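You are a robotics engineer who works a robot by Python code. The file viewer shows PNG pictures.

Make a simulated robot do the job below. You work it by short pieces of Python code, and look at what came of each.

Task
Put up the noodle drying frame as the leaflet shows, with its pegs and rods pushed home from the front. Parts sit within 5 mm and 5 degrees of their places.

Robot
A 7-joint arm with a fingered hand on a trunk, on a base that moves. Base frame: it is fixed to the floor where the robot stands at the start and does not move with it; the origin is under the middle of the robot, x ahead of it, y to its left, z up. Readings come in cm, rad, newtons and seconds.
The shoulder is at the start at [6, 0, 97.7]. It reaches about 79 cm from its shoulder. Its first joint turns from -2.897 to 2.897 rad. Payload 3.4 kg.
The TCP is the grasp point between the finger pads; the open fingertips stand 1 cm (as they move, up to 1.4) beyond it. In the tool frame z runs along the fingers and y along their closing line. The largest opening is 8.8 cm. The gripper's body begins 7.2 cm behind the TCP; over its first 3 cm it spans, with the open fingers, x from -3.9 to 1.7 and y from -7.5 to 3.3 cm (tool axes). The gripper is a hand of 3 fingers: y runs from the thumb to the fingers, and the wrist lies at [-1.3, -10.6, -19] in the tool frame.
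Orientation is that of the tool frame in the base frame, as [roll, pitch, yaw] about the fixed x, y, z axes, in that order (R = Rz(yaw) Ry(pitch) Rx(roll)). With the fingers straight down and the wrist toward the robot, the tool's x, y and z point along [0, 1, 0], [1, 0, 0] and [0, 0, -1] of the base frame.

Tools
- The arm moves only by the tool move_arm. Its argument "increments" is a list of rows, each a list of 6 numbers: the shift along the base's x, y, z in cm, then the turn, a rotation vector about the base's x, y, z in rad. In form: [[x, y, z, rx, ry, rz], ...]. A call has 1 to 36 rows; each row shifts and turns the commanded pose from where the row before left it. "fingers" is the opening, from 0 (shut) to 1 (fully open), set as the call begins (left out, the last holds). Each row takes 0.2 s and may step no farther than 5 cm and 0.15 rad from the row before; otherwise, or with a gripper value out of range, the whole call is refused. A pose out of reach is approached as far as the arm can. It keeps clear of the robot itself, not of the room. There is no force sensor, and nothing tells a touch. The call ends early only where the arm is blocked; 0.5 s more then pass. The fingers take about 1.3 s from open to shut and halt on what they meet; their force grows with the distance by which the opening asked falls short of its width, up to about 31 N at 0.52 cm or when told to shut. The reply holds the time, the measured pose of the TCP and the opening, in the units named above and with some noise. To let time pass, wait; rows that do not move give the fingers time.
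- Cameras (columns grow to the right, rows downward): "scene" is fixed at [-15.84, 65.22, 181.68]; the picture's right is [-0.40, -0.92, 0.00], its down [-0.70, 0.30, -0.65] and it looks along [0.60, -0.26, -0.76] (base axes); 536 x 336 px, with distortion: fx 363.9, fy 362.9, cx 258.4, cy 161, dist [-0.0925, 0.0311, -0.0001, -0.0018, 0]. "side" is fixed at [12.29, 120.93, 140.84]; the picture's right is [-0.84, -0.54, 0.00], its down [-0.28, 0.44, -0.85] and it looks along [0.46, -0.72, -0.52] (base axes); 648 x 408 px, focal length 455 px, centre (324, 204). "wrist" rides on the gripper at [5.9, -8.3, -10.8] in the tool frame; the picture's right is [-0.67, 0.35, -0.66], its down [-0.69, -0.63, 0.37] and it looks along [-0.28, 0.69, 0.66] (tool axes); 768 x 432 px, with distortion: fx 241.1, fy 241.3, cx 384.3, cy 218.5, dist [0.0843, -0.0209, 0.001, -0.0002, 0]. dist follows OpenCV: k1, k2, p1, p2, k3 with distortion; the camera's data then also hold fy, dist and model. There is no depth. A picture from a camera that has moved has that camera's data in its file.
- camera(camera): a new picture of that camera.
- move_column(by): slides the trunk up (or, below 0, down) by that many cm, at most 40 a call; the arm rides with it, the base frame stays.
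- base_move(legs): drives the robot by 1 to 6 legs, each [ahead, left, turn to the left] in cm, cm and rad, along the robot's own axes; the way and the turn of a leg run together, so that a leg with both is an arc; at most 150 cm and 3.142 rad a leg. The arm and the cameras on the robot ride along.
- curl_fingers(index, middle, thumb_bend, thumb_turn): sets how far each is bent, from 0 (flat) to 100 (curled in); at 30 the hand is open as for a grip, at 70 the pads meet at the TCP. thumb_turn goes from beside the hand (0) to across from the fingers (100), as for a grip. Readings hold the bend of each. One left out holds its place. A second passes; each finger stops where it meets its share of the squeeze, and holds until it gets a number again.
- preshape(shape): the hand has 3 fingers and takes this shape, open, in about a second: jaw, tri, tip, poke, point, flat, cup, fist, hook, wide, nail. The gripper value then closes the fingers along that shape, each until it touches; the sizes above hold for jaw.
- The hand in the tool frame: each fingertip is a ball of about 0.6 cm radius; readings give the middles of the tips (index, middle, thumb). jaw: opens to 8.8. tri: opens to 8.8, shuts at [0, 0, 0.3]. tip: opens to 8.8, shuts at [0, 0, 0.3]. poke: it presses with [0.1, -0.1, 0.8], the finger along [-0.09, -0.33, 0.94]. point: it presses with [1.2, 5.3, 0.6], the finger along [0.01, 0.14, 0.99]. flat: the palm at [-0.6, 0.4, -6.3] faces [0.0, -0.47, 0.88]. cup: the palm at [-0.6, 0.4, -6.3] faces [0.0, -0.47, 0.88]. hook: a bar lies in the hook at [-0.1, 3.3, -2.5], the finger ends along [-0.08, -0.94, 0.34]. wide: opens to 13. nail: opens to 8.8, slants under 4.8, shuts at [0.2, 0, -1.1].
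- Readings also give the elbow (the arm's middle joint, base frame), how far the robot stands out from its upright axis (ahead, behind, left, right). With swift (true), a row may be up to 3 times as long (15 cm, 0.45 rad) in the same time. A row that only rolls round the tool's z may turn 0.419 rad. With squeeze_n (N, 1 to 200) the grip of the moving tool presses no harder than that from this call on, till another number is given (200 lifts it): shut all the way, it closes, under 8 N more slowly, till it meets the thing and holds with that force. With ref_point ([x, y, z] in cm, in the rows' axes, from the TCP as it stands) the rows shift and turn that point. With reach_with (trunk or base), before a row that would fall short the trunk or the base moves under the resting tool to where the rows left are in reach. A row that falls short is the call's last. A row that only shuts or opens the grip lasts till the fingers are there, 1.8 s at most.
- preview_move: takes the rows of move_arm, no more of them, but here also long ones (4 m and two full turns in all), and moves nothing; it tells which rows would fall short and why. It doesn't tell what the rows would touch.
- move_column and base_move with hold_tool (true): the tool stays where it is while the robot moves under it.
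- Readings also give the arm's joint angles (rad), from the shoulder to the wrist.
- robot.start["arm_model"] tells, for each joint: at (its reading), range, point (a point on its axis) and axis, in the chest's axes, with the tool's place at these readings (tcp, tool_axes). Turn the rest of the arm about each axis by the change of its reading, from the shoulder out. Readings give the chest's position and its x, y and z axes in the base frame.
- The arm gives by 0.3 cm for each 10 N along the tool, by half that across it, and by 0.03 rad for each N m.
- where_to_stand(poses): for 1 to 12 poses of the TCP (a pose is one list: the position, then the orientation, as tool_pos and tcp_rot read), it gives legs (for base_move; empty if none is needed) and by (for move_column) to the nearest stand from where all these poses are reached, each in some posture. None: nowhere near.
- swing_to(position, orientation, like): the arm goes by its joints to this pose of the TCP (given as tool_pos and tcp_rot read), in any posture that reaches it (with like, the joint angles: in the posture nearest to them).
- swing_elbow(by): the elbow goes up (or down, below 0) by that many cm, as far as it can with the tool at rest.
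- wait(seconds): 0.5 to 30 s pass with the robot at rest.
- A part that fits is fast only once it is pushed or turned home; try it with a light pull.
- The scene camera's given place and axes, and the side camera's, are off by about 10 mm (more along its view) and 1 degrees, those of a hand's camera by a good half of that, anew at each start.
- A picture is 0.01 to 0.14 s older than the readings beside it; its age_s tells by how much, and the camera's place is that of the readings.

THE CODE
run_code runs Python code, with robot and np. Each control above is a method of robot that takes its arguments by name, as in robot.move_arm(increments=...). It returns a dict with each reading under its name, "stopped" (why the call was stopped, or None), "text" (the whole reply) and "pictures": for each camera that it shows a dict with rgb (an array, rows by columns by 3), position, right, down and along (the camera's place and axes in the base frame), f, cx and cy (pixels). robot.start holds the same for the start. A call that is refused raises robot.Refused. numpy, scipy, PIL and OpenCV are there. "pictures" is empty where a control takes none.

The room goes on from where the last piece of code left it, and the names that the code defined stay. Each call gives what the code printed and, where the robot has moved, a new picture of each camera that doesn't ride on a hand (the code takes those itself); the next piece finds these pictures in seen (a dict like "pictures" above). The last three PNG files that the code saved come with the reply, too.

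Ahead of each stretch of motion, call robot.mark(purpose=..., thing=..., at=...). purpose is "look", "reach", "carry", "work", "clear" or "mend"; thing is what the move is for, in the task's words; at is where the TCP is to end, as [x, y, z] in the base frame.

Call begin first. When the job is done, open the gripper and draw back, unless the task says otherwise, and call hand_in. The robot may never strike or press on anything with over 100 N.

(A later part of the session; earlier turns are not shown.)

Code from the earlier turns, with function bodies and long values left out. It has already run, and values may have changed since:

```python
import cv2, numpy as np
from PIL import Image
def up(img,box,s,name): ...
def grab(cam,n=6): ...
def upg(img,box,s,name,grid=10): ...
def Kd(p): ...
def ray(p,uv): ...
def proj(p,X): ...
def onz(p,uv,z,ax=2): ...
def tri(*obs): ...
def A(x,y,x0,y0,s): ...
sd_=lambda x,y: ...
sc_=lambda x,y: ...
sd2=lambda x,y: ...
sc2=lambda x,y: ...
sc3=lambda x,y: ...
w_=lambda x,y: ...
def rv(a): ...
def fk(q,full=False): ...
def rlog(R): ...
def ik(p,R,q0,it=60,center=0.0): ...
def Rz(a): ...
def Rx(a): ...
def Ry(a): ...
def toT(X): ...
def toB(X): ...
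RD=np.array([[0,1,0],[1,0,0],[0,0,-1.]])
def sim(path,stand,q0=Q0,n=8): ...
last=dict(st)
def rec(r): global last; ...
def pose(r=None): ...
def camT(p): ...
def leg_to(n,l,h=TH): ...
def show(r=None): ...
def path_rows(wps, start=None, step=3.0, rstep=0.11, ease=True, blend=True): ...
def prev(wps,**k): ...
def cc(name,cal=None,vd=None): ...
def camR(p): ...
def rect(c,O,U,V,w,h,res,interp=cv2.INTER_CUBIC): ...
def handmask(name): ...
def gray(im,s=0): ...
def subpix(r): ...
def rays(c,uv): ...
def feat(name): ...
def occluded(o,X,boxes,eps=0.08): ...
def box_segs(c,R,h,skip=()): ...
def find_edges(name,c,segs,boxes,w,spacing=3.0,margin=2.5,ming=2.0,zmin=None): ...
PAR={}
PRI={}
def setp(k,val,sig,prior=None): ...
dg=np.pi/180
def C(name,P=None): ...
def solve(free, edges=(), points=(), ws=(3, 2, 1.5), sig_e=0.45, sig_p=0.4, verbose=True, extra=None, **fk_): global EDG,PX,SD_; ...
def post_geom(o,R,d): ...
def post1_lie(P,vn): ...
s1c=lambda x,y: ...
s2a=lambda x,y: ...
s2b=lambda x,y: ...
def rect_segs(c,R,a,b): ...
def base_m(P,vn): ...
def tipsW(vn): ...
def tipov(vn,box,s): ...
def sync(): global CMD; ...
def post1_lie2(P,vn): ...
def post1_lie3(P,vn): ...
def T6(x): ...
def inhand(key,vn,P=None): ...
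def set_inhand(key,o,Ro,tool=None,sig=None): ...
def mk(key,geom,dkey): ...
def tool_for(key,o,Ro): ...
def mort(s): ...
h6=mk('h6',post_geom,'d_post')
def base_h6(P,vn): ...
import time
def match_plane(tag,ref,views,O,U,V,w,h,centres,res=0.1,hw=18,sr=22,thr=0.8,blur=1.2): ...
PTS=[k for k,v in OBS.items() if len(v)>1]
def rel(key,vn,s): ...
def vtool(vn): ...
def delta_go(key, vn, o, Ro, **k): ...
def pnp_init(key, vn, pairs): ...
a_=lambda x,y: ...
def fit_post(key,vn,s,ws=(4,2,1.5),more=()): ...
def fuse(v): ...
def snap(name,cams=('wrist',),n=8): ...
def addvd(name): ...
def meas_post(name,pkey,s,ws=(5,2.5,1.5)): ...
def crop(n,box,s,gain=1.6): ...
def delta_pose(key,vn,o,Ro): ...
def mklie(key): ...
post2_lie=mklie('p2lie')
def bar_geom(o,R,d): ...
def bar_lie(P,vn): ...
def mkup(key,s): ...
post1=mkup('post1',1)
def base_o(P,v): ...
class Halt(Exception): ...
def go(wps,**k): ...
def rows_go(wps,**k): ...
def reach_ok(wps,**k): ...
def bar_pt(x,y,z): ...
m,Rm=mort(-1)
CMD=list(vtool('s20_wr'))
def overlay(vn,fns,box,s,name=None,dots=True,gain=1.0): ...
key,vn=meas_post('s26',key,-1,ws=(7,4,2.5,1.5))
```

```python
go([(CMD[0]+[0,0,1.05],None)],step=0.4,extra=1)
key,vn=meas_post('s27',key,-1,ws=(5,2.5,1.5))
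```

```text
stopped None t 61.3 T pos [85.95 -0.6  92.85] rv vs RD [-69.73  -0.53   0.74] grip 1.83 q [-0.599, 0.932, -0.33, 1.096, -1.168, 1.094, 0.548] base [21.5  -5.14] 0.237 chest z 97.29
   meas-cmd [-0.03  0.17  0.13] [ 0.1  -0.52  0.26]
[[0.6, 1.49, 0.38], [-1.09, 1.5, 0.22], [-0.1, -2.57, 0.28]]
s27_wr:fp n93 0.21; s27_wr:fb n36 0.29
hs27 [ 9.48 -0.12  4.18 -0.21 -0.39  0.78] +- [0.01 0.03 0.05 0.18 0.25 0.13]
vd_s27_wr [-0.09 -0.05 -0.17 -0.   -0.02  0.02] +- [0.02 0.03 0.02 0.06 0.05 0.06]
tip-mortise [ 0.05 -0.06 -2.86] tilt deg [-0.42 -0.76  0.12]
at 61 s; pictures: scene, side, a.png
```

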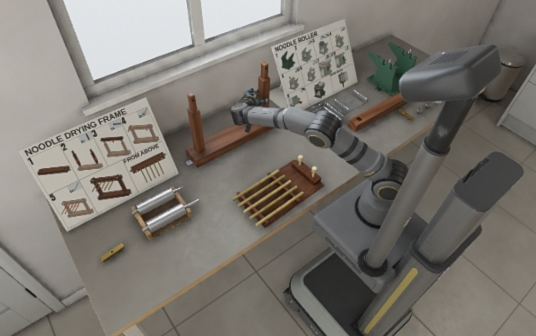

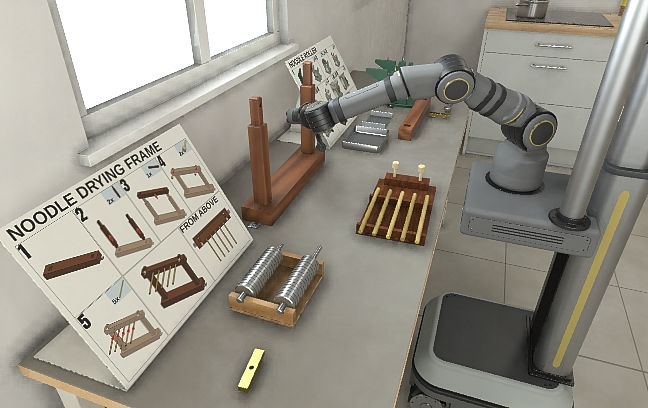

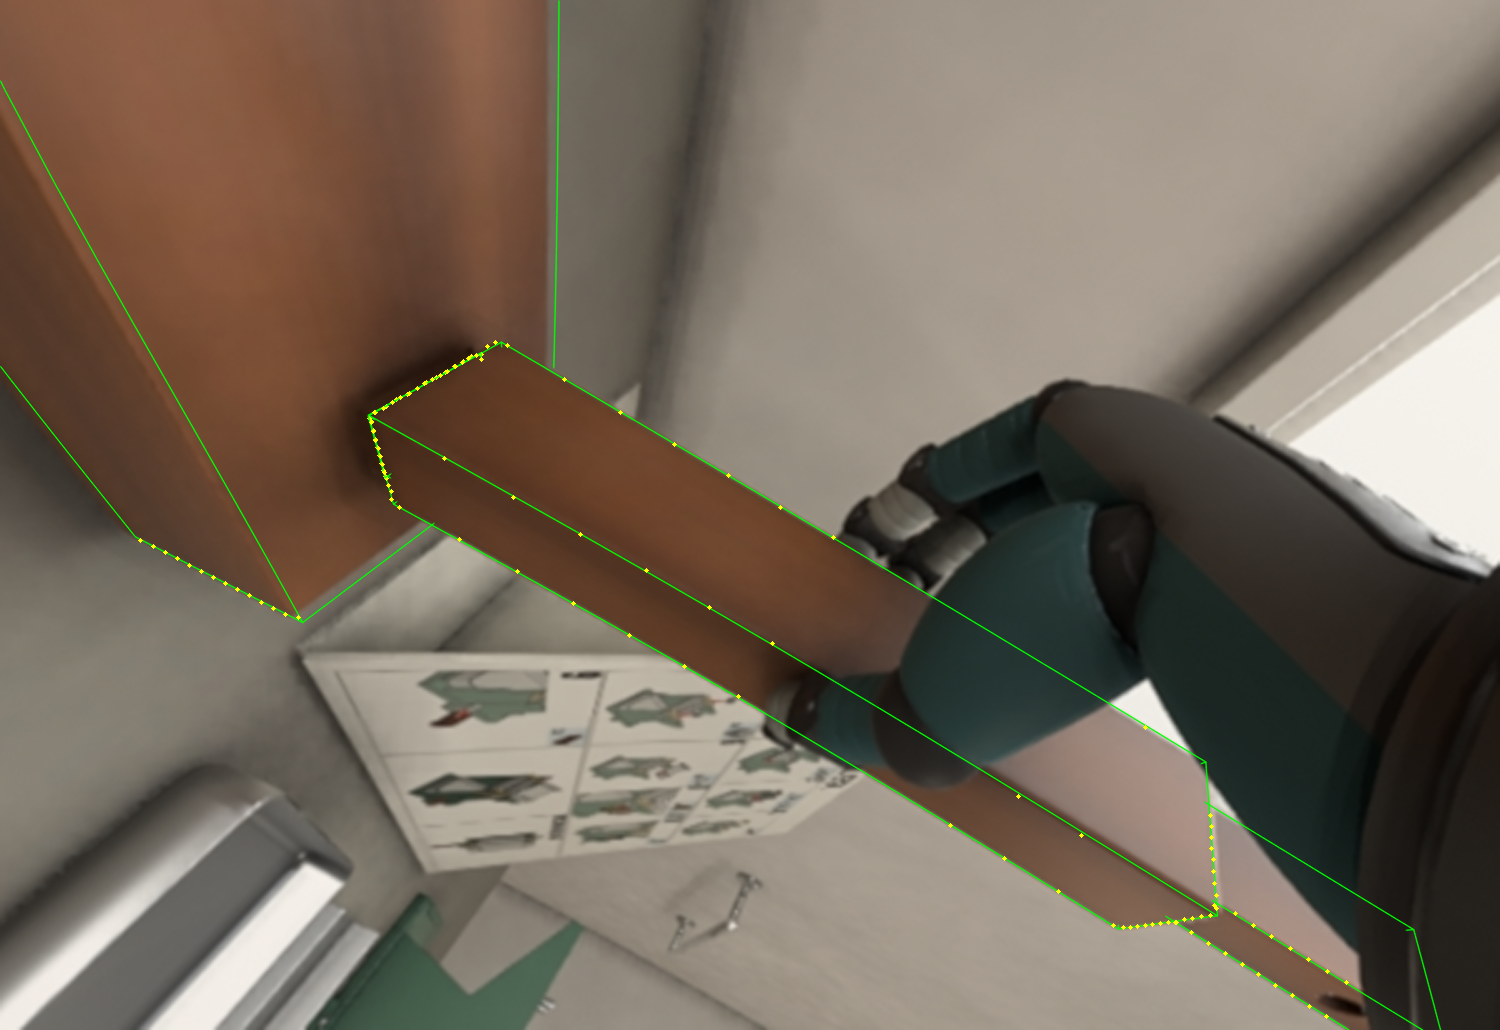

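```python
# split long edges so that the part in view is used
def split(segs,L=10):
    out=[]
    for a,b in segs:
        n=max(1,int(round(np.linalg.norm(b-a)/L)))
        out+=[(a+(b-a)*i/n,a+(b-a)*(i+1)/n) for i in range(n)]
    return out
_base_m=base_m
def base_m(P,vn):
    s,b=_base_m(P,vn);o=[]
    for i,(a,c) in enumerate(s):
        o+= [(a+(c-a)*k/4,a+(c-a)*(k+1)/4) for k in range(4)] if 4<=i<8 else [(a,c)]
    return o,b
go([(CMD[0]+[0,0,-1.4],None)],step=0.35,extra=1)
key,vn=meas_post('s28',key,-1,ws=(6,3,1.5))
fit_post('hs26','s26_wr',-1,ws=(3,1.5));fit_post('hs24','s24_wr',-1,ws=(3,1.5));fit_post('hs28','s28_wr',-1,ws=(1.5,));
```

```text
stopped None t 62.7 T pos [86.04 -0.6  92.05] rv vs RD [-70.24  -0.36   0.72] grip 1.84 q [-0.599, 0.96, -0.332, 1.086, -1.173, 1.094, 0.562] base [21.5  -5.14] 0.237 chest z 97.3
   meas-cmd [0.06 0.17 0.73] [-0.41 -0.41  0.15]
[[0.49, 1.47, 0.4], [-1.2, 1.53, 0.26], [-0.38, -2.52, 0.15]]
s28_wr:fp n88 0.22; s28_wr:fb n63 0.14
hs28 [ 9.09 -0.15  4.04  0.22  0.66 -0.17] +- [0.01 0.03 0.06 0.19 0.26 0.13]
vd_s28_wr [-0.03 -0.   -0.04 -0.02  0.06  0.02] +- [0.01 0.03 0.01 0.05 0.04 0.04]
tip-mortise [ 0.07 -0.14 -3.12] tilt deg [-0.31 -0.32 -0.1 ]
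s26_wr:fp n91 0.22; s26_wr:fb n61 0.20
hs26 [ 9.35 -0.24  4.09  0.19  0.16 -0.1 ] +- [0.01 0.03 0.06 0.19 0.25 0.13]
vd_s26_wr [-0.04 -0.12 -0.02 -0.06  0.06 -0.01] +- [0.01 0.03 0.01 0.05 0.04 0.04]
tip-mortise [ 0.06 -0.09 -3.12] tilt deg [-0.23 -0.14  0.15]
s24_wr:fp n153 0.32; s24_wr:fb n78 0.15
hs24 [ 9.55 -0.19  4.05 -0.14 -0.09  0.01] +- [0.01 0.01 0.02 0.15 0.09 0.07]
vd_s24_wr [-0.02 -0.13  0.   -0.07  0.06  0.02] +- [0.01 0.02 0.01 0.05 0.05 0.04]
tip-mortise [-0.12 -0.02  0.27] tilt deg [ 0.05 -0.07  0.16]
s28_wr:fp n90 0.23; s28_wr:fb n63 0.13
hs28 [ 9.09 -0.15  4.04  0.15  0.66 -0.2 ] +- [0.01 0.03 0.06 0.19 0.25 0.13]
vd_s28_wr [-0.03 -0.   -0.04 -0.02  0.06  0.02] +- [0.01 0.03 0.01 0.05 0.04 0.04]
tip-mortise [ 0.07 -0.13 -3.12] tilt deg [-0.31 -0.32 -0.02]
at 63 s; pictures: scene, side, a.png
```

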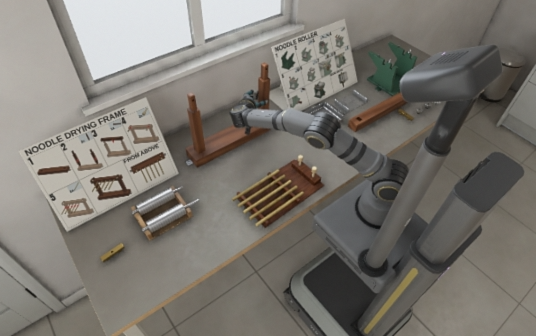

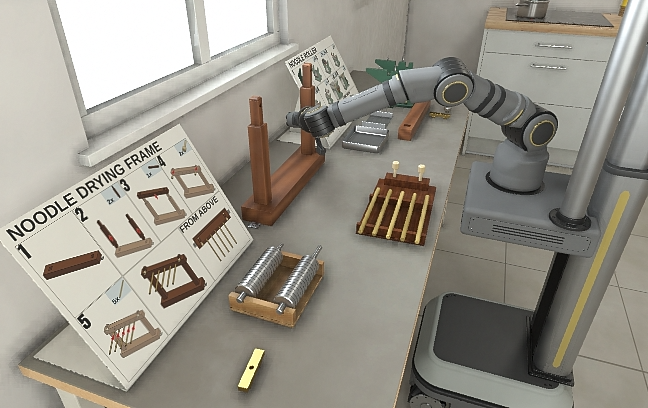

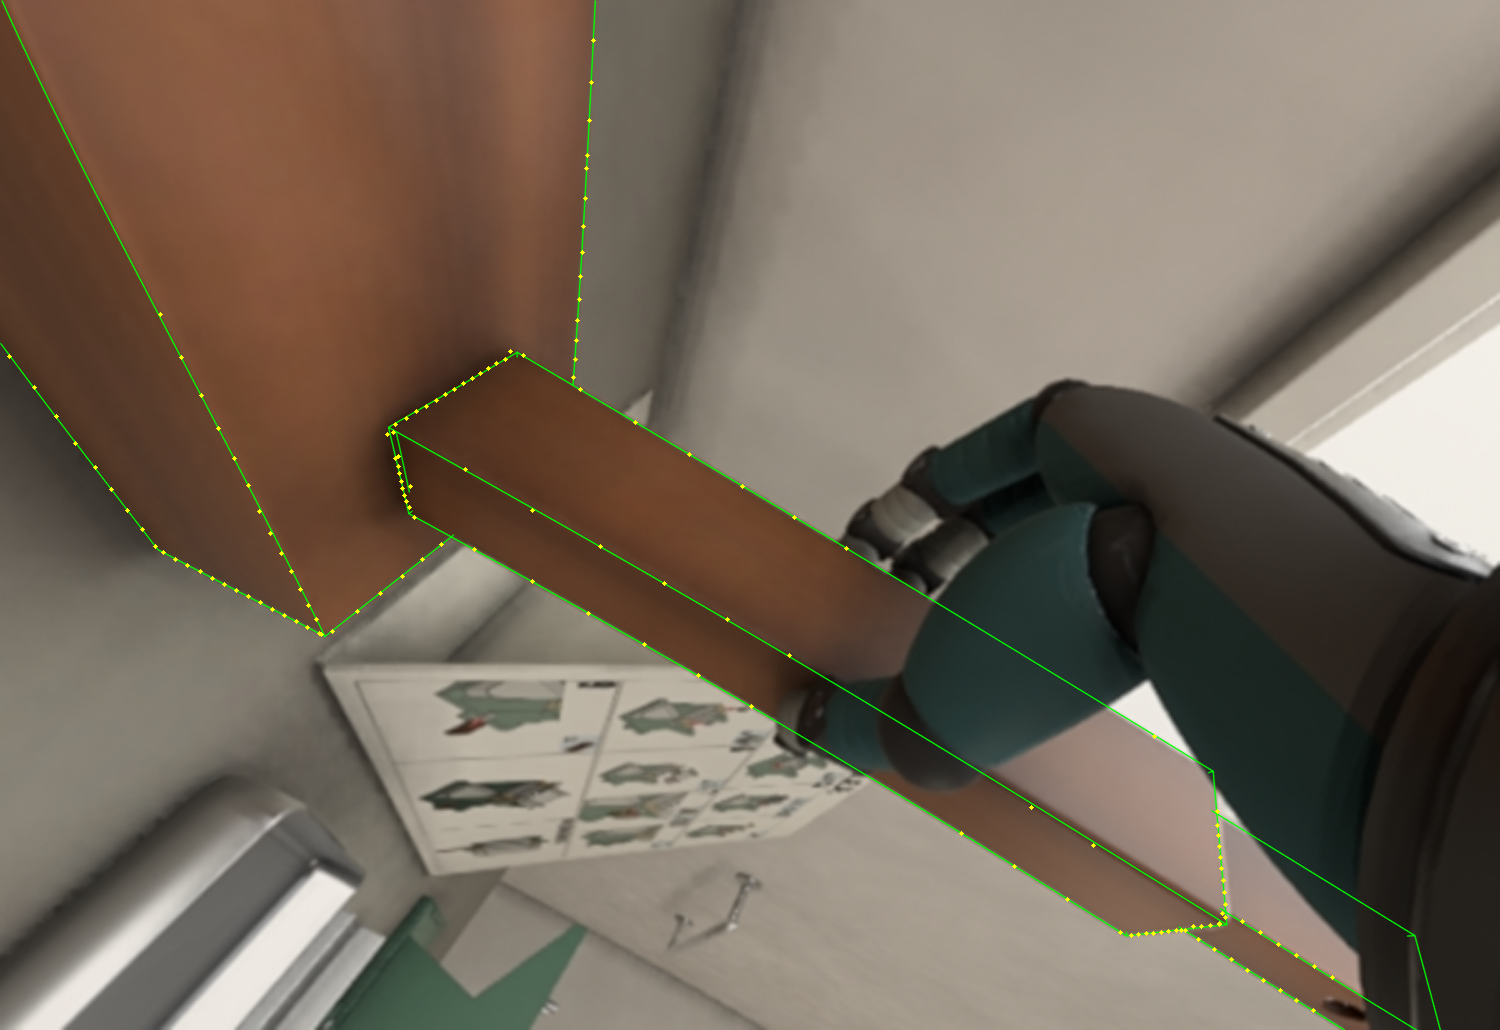

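```python
robot.mark(purpose='clear',thing='right post',at=toB([68,2,99]).tolist())
p0,R0c=CMD
rows_go([(p0+[0,0,0.35],R0c),(p0+[0,0,0.6],R0c),(p0+[0,0,0.6],R0c)],fingers=0.68)
assert last['grip_width']>5
snap('s29',('wrist',))
setp('post2',[0,0,0,0,0,0],np.array([.1,.1,.3,.02,.02,.02]));post2=mkup('post2',-1);OCC=[post1,post2]
solve(['post2','vd_s29_wr'],edges=[('s29_wr',post2),('s29_wr',base_o)],ws=(3,1.5))
print('green',tri((C('s0_sc'),(377.5,88)),(C('s0_si'),sd2(423,462)))[0],onz(C('s0_si'),sd2(570,470),78),onz(C('s0_si'),sd2(290,445),78))
g=onz(C('s0_si'),sd2(430,445),79);print(g,onz(C('s0_si'),sd2(520,222),g[1],1),onz(C('s0_si'),sd2(255,198),g[1],1))
print('brass',onz(C('s0_sc'),sc2(880,335),79),onz(C('s0_sc'),sc2(1015,425),79))
def simq(path,stand,q0,n=10,c=0.3):
    q=np.array(q0,float);p0,R0_=fk(q);qs=[]
    for p,R in path:
        p=np.array(p,float)-stand;em=0
        for i in range(1,n+1):
            s=i/n;q,e=ik(p0+(p-p0)*s,rv(rlog(R@R0_.T)*s)@R0_,q,8,c)
        q,e=ik(p,R,q);p0,R0_=p,R
        print('  ',p+stand,'q',q,'err %.2f'%e,'elbow',fk(q,True)[2][3]+stand)
    return q
qn=np.array(last['joint angles'])
for sg in(1,-1):
    print(sg)
    simq([((70,-22,112),RD),((64,-35,106),Rz(sg*np.pi/2)@RD),((61.7,-48.4,92),Rz(sg*3.14)@RD),((61.7,-48.4,81),Rz(sg*3.14)@RD),((61.7,-48.4,100),Rz(sg*3.14)@RD),((62,-40,112),Rz(sg*np.pi/2)@RD),((68,-25,115),RD),((85.7,-25,111),RD)],np.array([21.5,-29,111.3]),qn)
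```

```text
stopped None t 63.9 T pos [86.04 -0.69 91.98] rv vs RD [-70.08  -0.05   1.03] grip 5.83 q [-0.599, 0.949, -0.332, 1.096, -1.168, 1.091, 0.555] base [21.49 -5.15] 0.237 chest z 97.33
   meas-cmd [0.06 0.08 0.06] [-0.25  0.01  0.23]
s29_wr:post2 n92 0.20; s29_wr:base_o n63 0.16
post2 [ 0.04 -0.08  0.09 -0.1  -0.   -0.13] +- [0.02 0.05 0.03 0.23 0.13 0.19]
green [ 73.67 -60.15  78.71] [ 65.79 -63.71  78.  ] [ 81.94 -62.18  78.  ]
[ 73.71 -62.2   79.  ] [ 69.79 -62.2   92.15] [ 84.85 -62.2   92.02]
brass [ 57.2  -55.71  79.  ] [ 50.51 -55.82  79.  ]
1
   [ 70. -22. 112.] q [-0.56 -0.07 -0.36  1.95 -0.24  0.63  0.34] err 0.00 elbow [ 29.48 -29.43 137.53]
   [ 64. -35. 106.] q [ 0.28  0.33 -0.16  1.68  0.63  1.47 -2.18] err 0.00 elbow [ 38.53 -32.84 134.91]
   [ 61.7 -48.4  92. ] q [ 1.03  1.13  1.05  1.4  -0.92  1.83 -3.  ] err 0.02 elbow [ 42.65 -48.47 120.76]
   [ 61.7 -48.4  81. ] q [ 0.94  1.34  0.9   1.31 -1.02  1.65 -3.  ] err 0.09 elbow [ 45.   -48.43 115.13]
   [ 61.7 -48.4 100. ] q [ 1.08  1.05  1.21  1.36 -0.89  2.01 -3.  ] err 0.35 elbow [ 41.35 -48.07 123.24]
   [ 62. -40. 112.] q [ 1.42  0.56  1.22  1.53  0.11  1.56 -1.8 ] err 0.00 elbow [ 32.93 -43.35 132.76]
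   [ 68. -25. 115.] q [ 0.81 -0.26  0.78  1.97  0.26  0.72 -0.12] err 0.00 elbow [ 26.38 -24.42 137.14]
   [ 85.7 -25.  111. ] q [ 0.25  0.59  0.49  1.19 -0.45  0.79  0.29] err 0.00 elbow [ 44.39 -31.85 131.33]
-1
   [ 70. -22. 112.] q [-0.56 -0.07 -0.36  1.95 -0.24  0.63  0.34] err 0.00 elbow [ 29.48 -29.43 137.53]
   [ 64. -35. 106.] q [-0.41  0.13 -0.29  1.95 -0.65  1.24  1.96] err 0.00 elbow [ 33.95 -27.48 136.76]
   [ 61.7 -48.4  92. ] q [-0.25  1.11 -1.02  1.4   0.49  1.61  2.34] err 0.00 elbow [ 51.68 -26.   121.27]
   [ 61.7 -48.4  81. ] q [-0.16  1.32 -0.86  1.31  0.57  1.44  2.41] err 0.00 elbow [ 53.45 -27.71 115.63]
   [ 61.7 -48.4 100. ] q [-0.27  0.97 -1.09  1.36  0.38  1.76  2.32] err 0.00 elbow [ 49.93 -26.06 124.77]
   [ 62. -40. 112.] q [-1.49  0.49 -1.78  1.92 -0.16  1.14  1.35] err 0.00 elbow [ 31.92 -17.88 134.66]
   [ 68. -25. 115.] q [-1.7   0.67 -2.03  1.97  0.93  0.96 -0.59] err 0.00 elbow [ 28.75 -13.88 132.67]
   [ 85.7 -25.  111. ] q [-0.47  0.62 -0.66  1.19  0.48  0.8  -0.19] err 0.00 elbow [ 44.03 -23.14 130.9 ]
at 64 s; pictures: scene, side
```

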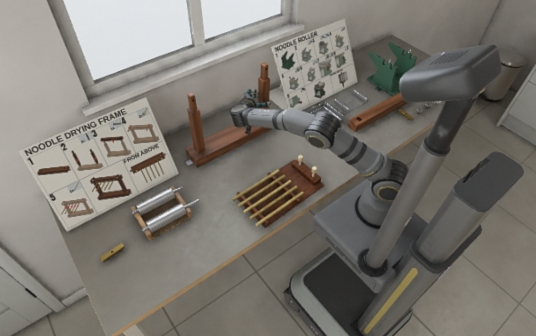

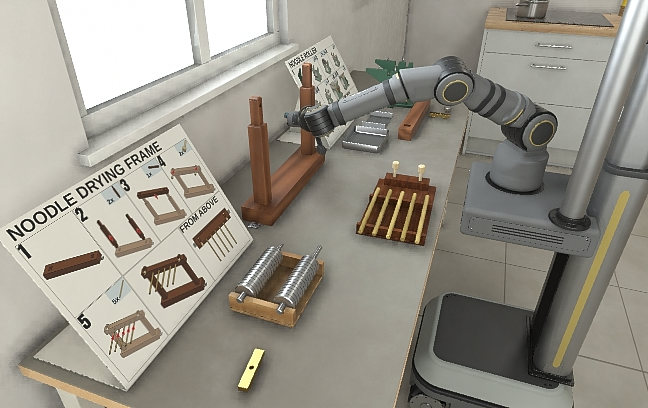

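```python
sync();p0,R0c=CMD
wps=[(p0+[0,4.6,0.8],R0c),(p0+[-3,5.0,1.2],R0c),(p0+[-9,5.0,2],R0c),((68,2,96),Rz(-0.3)@Rx(-15*dg)@RD)]
reach_ok(wps,step=2.2)
go(wps,step=2.2)
p,R=pose();assert p[0]<70
snap('s30',('wrist',))
robot.mark(purpose='reach',thing='top bar',at=toB([61.66,-48.39,81.3]).tolist())
r=rec(robot.move_column(by=14));show();assert not r['stopped']
snap('s31',('wrist',))
r=rec(robot.base_move(legs=[leg_to(21.5,-29)]));show();sync()
v=snap('s32',('wrist','side','scene'))
overlay('s32_wr',[bar_lie,post2,base_o],(0,0,768,432),2,'a.png',dots=False)
yb=PAR['barlie'][2];Rb=Rz(yb-np.pi+1e-4)@RD
pb=bar_pt(0,0,3.0)+[0,0,0.3]
wps=[((64,-37,102),Rz(-np.pi/2)@RD),(pb+[0,0,11],Rb),(pb+[0,0,5.5],Rb)]
prev(wps+[(pb,Rb)]);print(last['text'])
```

```text
17 rows; every row is in reach
stopped None t 67.8 T pos [67.96  2.16 96.13] rv vs RD [-14.55   2.25 -17.2 ] grip 5.88 q [-0.707, 0.033, -0.314, 1.922, -0.728, 0.934, 0.988] base [21.5  -5.14] 0.237 chest z 97.33
   meas-cmd [-0.04  0.16  0.13] [ 0.33 -0.07 -0.11]
stopped None t 69.9 T pos [ 67.95   2.26 110.12] rv vs RD [-14.42   2.34 -17.21] grip 5.88 q [-0.794, 0.035, -0.405, 1.92, -0.721, 0.93, 0.984] base [21.5  -5.14] 0.237 chest z 111.34
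stopped None t 71.9 T pos [ 68.01 -22.19 110.07] rv vs RD [-14.54   2.33 -17.82] grip 5.88 q [-0.794, 0.035, -0.405, 1.918, -0.721, 0.932, 0.983] base [ 21.46 -28.76] 0.222 chest z 111.14
32 rows; every row is in reach
time_s: 71.9
tool_pos: [71.26, -6.32, 110.07]
tcp_rot: [-3.141, 0.256, 1.485]
grip_width: 5.88
shape: jaw
bend: [43.0, 43.0, 43.0, 99.0]
fingertips: [[0.45, 3.55, 0.3], [-1.0, 3.5, 0.35], [0.03, -3.7, 0.31]]
joint angles: [-0.794, 0.035, -0.405, 1.918, -0.721, 0.932, 0.983]
elbow: [36.53, -19.07, 137.11]
trunk travel left (down, up): [-58.6, 0.4]
robot x, y, heading: [27.38, -23.2, 0.222]
stands out: [52.4, 27.2, 26.9, 28.0]
chest position: [27.29, -23.24, 111.14]
chest axes: [[0.975, 0.2222, 0.0005], [-0.2222, 0.975, -0.0005], [-0.0006, 0.0004, 1.0]]
at 72 s; pictures: scene, side, a.png
```

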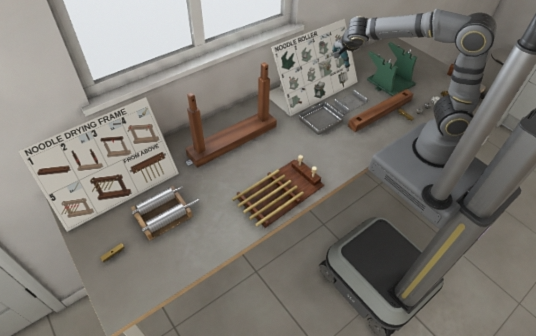

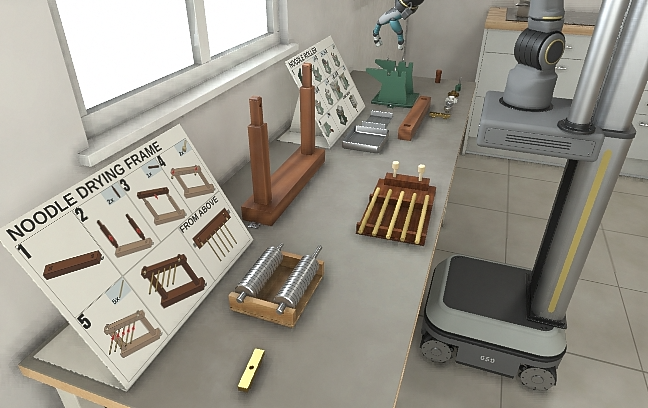

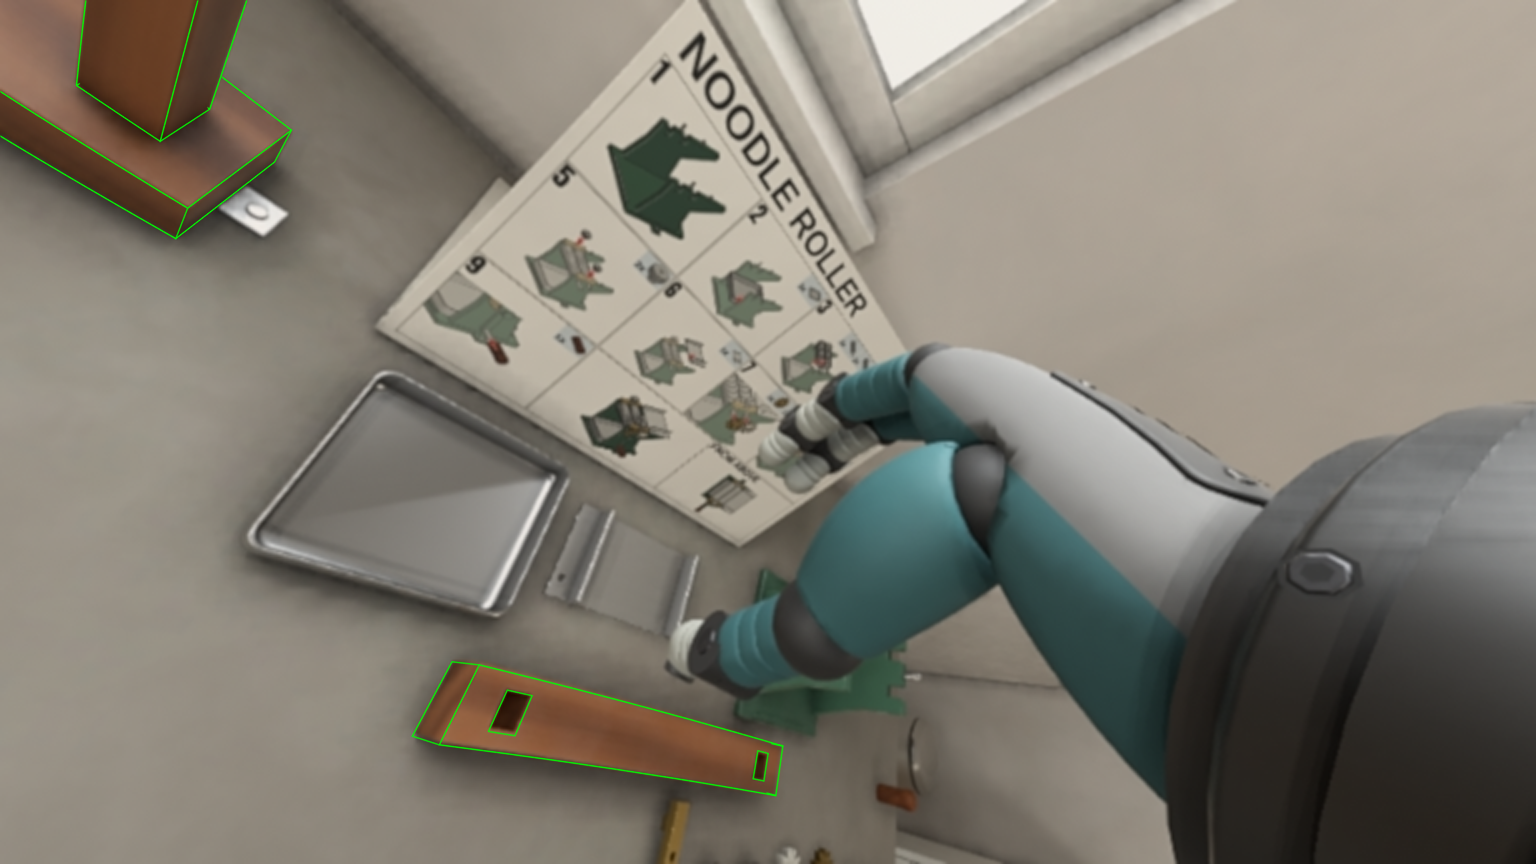

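```python
wps=[((64,-37,102),Rz(-np.pi/2)@RD),(pb+[0,0,11],Rb),(pb+[0,0,6],Rb)]
go(wps,fingers=0.86,rstep=0.125)
snap('s33',('wrist','side','scene'))
overlay('s33_wr',[bar_lie],(0,0,768,432),2,'a.png',dots=False);print(last['text'])
```

```text
stopped None t 77.8 T pos [ 61.8  -48.41  87.39] rv vs RD [  0.05  -0.45 178.91] grip 7.5 q [-0.007, 1.038, -0.611, 1.347, 0.237, 1.48, 2.56] base [ 21.45 -28.74] 0.222 chest z 111.15
   meas-cmd [ 0.14 -0.02  0.09] [0.29 0.03 0.26]
time_s: 77.8
tool_pos: [71.11, -33.27, 87.39]
tcp_rot: [3.141, 0.005, -1.363]
grip_width: 7.5
shape: jaw
bend: [36.0, 36.0, 36.0, 98.0]
fingertips: [[0.55, 4.39, 0.35], [-1.0, 4.28, 0.38], [-0.01, -4.51, 0.24]]
joint angles: [-0.007, 1.038, -0.611, 1.347, 0.237, 1.48, 2.56]
elbow: [56.81, -18.32, 122.04]
joints allow a turn about the tool's z of: [0.873, -6.283]
trunk travel left (down, up): [-58.6, 0.4]
robot x, y, heading: [27.37, -23.18, 0.222]
stands out: [57.1, 27.2, 26.9, 28.0]
chest position: [27.34, -23.24, 111.15]
chest axes: [[0.975, 0.2221, -0.0001], [-0.2221, 0.975, -0.0003], [0.0, 0.0003, 1.0]]
at 78 s; pictures: scene, side, a.png
```

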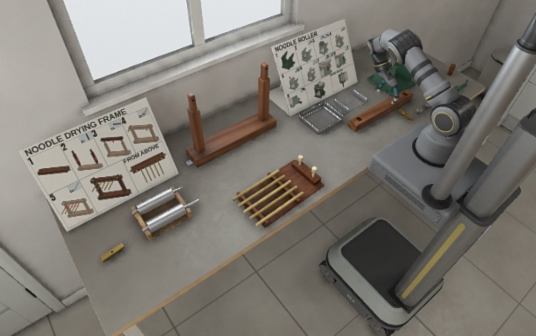

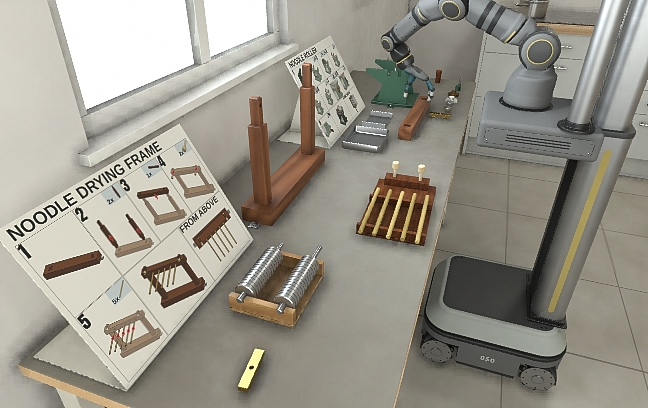

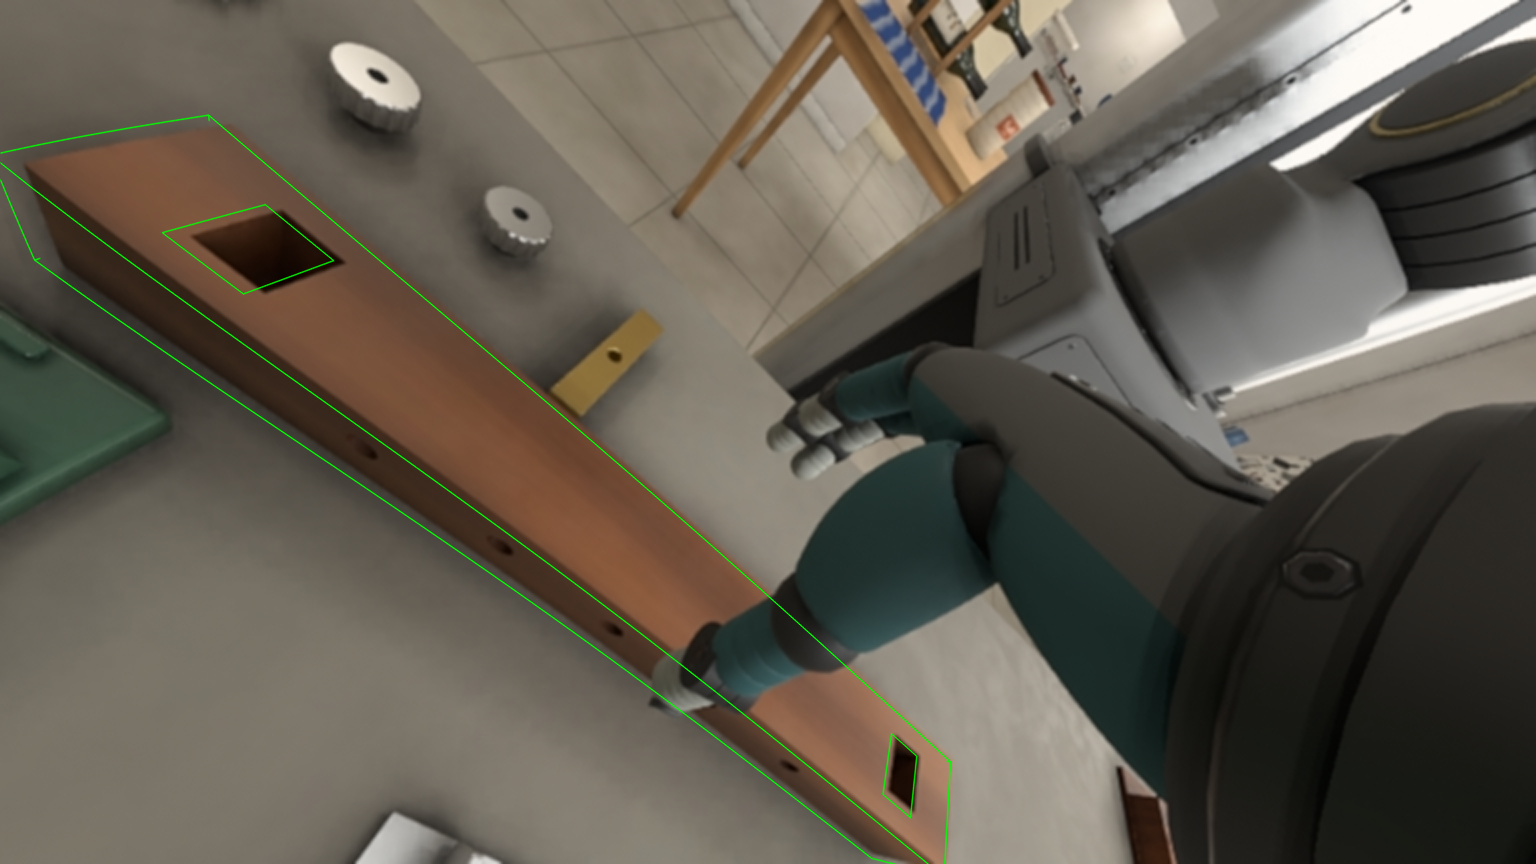

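```python
_bar_geom=bar_geom
def bar_geom(o,R,d):
    s,b=_bar_geom(o,R,d);out=[]
    for i,(a,c) in enumerate(s):
        out+= [(a+(c-a)*k/4,a+(c-a)*(k+1)/4) for k in range(4)] if 4<=i<8 else [(a,c)]
    return out,b
PRI['vd_s33_wr']=(np.zeros(6),np.array([.5,.5,.1,.003,.003,.003]))
solve(['vd_s33_wr'],edges=[('s33_wr',bar_lie)],ws=(12,8,4,2),verbose=2)
PRI['vd_s33_wr']=(np.zeros(6),np.array([.05,.05,.05,.001,.001,.001]))
EDg=[(v,post1_lie) for v in('s0_wr','s1_wr','s2_wr','s0_si','s0_sc')]+[(v,base_m) for v in('s0_si','s0_sc')]+[('s6_wr',base_h6),('s6_wr',h6),('s6_si',h6)]\
 +[(v,bar_lie) for v in('s32_wr','s33_wr','s32_si','s32_sc')]+[(v,post2_lie) for v in('s20_wr','s0_si','s0_sc')]+[('s19_wr',base_m),('s20_wr',base_m),('s32_wr',base_o),('s17_wr',base_o),('s29_wr',base_o)]\
 +[(v,post1) for v in('s17_wr','s32_si','s32_sc')]+[(v,post2) for v in('s29_wr','s32_wr','s32_si','s32_sc')]
FREEg=['wrist','scene','side','ztab','p1lie','p2lie','barlie','d_bar','d_post','base','d_base','h6','post1','post2']+['vd_s%d_wr'%i for i in(0,1,2,3,4,5,6,17,19,20,29,32,33)]
t=time.time();solve(FREEg,edges=EDg,points=PTS,ws=(3,1.5),verbose=2);print(time.time()-t)
overlay('s33_wr',[bar_lie],(0,0,520,432),2.8,'a.png')
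im,_=rect(C('s33_wr'),bar_pt(PAR['d_bar'][0]/2,-20,5),Rz(PAR['barlie'][2])@[0,1,0],[0,0,-1],40,6,0.025)
Image.fromarray(np.clip(im*2.5,0,255).astype(np.uint8)).save('b.png')
```

```text
s33_wr:bar_lie n268 0.36
vd_s33_wr [ 0.29 -0.06  0.12 -0.52  0.04  0.41] +- [0.01 0.02 0.01 0.05 0.07 0.02]
s0_wr:post1_lie n130 0.21; s1_wr:post1_lie n52 0.18; s2_wr:post1_lie n163 0.20; s0_si:post1_lie n100 0.20; s0_sc:post1_lie n76 0.19; s0_si:base_m n110 0.13; s0_sc:base_m n91 0.09; s6_wr:base_h6 n219 0.12; s6_wr:h6 n158 0.24; s6_si:h6 n55 0.21; s32_wr:bar_lie n159 0.15; s33_wr:bar_lie n264 0.10; s32_si:bar_lie n44 0.19; s32_sc:bar_lie n60 0.21; s20_wr:p2lie n183 0.23; s0_si:p2lie n42 0.36; s0_sc:p2lie n51 0.24; s19_wr:base_m n155 0.08; s20_wr:base_m n105 0.13; s32_wr:base_o n58 0.23; s17_wr:base_o n191 0.22; s29_wr:base_o n63 0.27; s17_wr:post1 n113 0.23; s32_si:post1 n81 0.31; s32_sc:post1 n54 0.27; s29_wr:post2 n89 0.29; s32_wr:post2 n39 0.87; s32_si:post2 n68 0.27; s32_sc:post2 n52 0.28; s0_si:pts n100 0.05; s0_sc:pts n100 0.08; s0_wr:pts n34 0.12; s1_wr:pts n58 0.07; s2_wr:pts n54 0.07; s3_wr:pts n26 0.05; s4_wr:pts n28 0.10; s5_wr:pts n30 0.07
wrist [ 0.39 -0.22 -0.33 -0.08  0.08  0.43] +- [0.03 0.03 0.03 0.04 0.03 0.03]
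scene [ 0.4   0.85 -1.37  0.91  0.63 -0.09] +- [0.17 0.24 0.09 0.1  0.07 0.04]
side [ 0.25  0.18  1.4  -0.1   0.11 -0.33] +- [0.08 0.08 0.06 0.03 0.03 0.04]
ztab [78.05] +- [0.03]
p1lie [56.03 66.65  0.04] +- [0.04 0.03 0.  ]
p2lie [ 55.3  -14.81  -0.05] +- [0.03 0.04 0.  ]
barlie [ 61.59 -48.19  -0.03] +- [0.03 0.04 0.  ]
d_bar [ 4.4  36.93  3.96 14.98  2.23  1.87] +- [0.01 0.05 0.02 0.02 0.01 0.01]
d_post [ 3.34  3.03 19.94  2.81  1.99  3.2   2.18  1.74  6.12] +- [0.01 0.01 0.02 0.01 0.01 0.01 0.01 0.01 0.01]
base [85.65 13.78  0.  ] +- [0.04 0.03 0.  ]
d_base [ 7.99 37.98  3.93 15.01  2.89  2.08] +- [0.01 0.03 0.01 0.02 0.01 0.01]
h6 [ 9.63 -0.16  3.91  0.25  0.87  0.27] +- [0.03 0.04 0.04 0.15 0.09 0.07]
post1 [ 0.08 -0.15  0.13 -0.2  -0.15  0.63] +- [0.02 0.03 0.02 0.1  0.07 0.21]
post2 [ 0.01 -0.02  0.12 -0.06  0.01 -0.66] +- [0.01 0.01 0.01 0.11 0.07 0.17]
vd_s0_wr [ 0.04 -0.02 -0.    0.01  0.01 -0.01] +- [0.03 0.04 0.04 0.04 0.04 0.04]
vd_s1_wr [-0.04 -0.03 -0.01  0.   -0.01 -0.1 ] +- [0.03 0.03 0.04 0.05 0.04 0.04]
vd_s2_wr [ 0.04 -0.    0.03  0.04 -0.04  0.04] +- [0.02 0.03 0.03 0.04 0.04 0.04]
vd_s3_wr [ 0.03 -0.05  0.   -0.01 -0.   -0.02] +- [0.03 0.03 0.03 0.05 0.05 0.05]
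vd_s4_wr [ 0.01  0.02 -0.02  0.03  0.03  0.01] +- [0.04 0.03 0.03 0.05 0.05 0.05]
vd_s5_wr [-0.01  0.04  0.02  0.01 -0.01  0.02] +- [0.03 0.03 0.03 0.05 0.05 0.05]
vd_s6_wr [ 0.05  0.07  0.05 -0.04 -0.01  0.05] +- [0.02 0.03 0.03 0.04 0.05 0.03]
vd_s17_wr [-0.    0.02  0.04  0.01  0.02 -0.05] +- [0.02 0.03 0.02 0.03 0.04 0.03]
vd_s19_wr [-0.08 -0.03 -0.02 -0.06  0.03  0.03] +- [0.03 0.04 0.03 0.04 0.05 0.04]
vd_s20_wr [ 0.01  0.02 -0.03 -0.03 -0.07 -0.04] +- [0.03 0.04 0.02 0.04 0.04 0.04]
vd_s29_wr [ 0.   -0.   -0.   -0.07 -0.04 -0.04] +- [0.02 0.03 0.02 0.05 0.04 0.04]
vd_s32_wr [ 0.02  0.01 -0.01  0.08  0.01  0.06] +- [0.03 0.03 0.03 0.04 0.05 0.04]
vd_s33_wr [ 0.   -0.04 -0.02 -0.02 -0.03 -0.01] +- [0.05 0.04 0.03 0.04 0.05 0.04]
53.970465660095215
at 78 s; pictures: a.png, b.png
```

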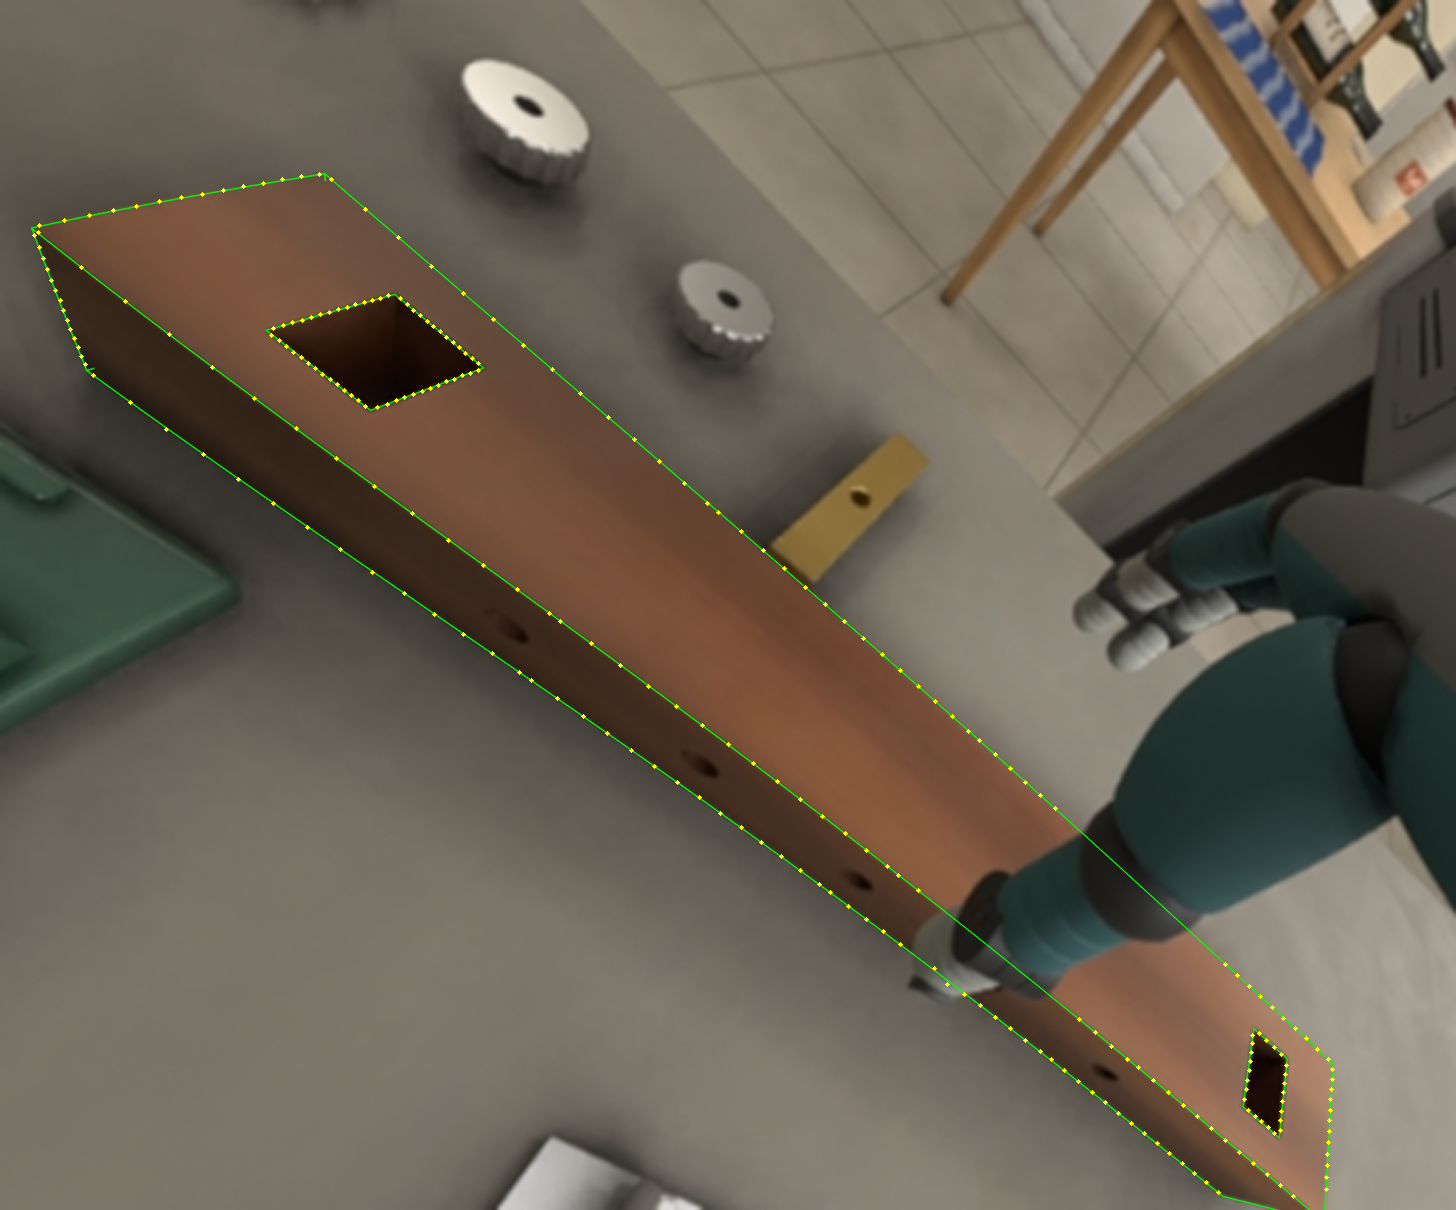

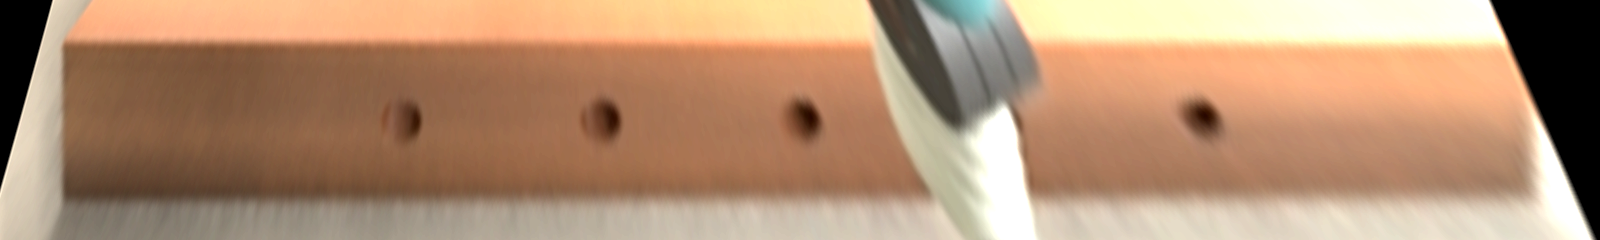

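```python
yb=PAR['barlie'][2];Rb=Rz(yb-np.pi+1e-4)@RD
pb=bar_pt(0,0,3.0)+[0,0,0.3]+Rb@[0.08,0.1,0];print(pb)
CMD=list(vtool('s33_wr'))
go([(pb,Rb)],step=0.9)
snap('s34',('wrist',))
setp('barlie2',PAR['barlie'],np.array([3,3,.2]))
def bar_lie2(P,vn):
    p=P['barlie2'];return bar_geom(np.array([p[0],p[1],P['ztab'][0]]),Rz(p[2]),P['d_bar'])
solve(['vd_s34_wr'],edges=[('s34_wr',bar_lie2)],ws=(5,3,1.5),verbose=2)
p,R=vtool('s34_wr');print('tcp in bar frame',(p-bar_pt(0,0,0))@Rz(yb),np.degrees(rlog(R@Rb.T)))
overlay('s34_wr',[bar_lie2],(0,0,768,432),2,'a.png');
```

```text
[ 61.49 -48.26  81.35]
stopped None t 80.0 T pos [ 61.46 -48.13  81.35] rv vs RD [  0.06   0.62 178.39] grip 7.5 q [0.012, 1.176, -0.571, 1.311, 0.283, 1.381, 2.595] base [ 21.45 -28.74] 0.222 chest z 111.14
   meas-cmd [-0.03  0.14 -0.  ] [-0.4   0.05 -0.06]
s34_wr:bar_lie2 n213 0.15
vd_s34_wr [ 0.04 -0.13 -0.02 -0.01  0.01 -0.03] +- [0.   0.01 0.   0.03 0.04 0.02]
tcp in bar frame [-0.16 -0.14  3.28] [-0.45  0.04 -0.06]
at 80 s; pictures: scene, side, a.png
```

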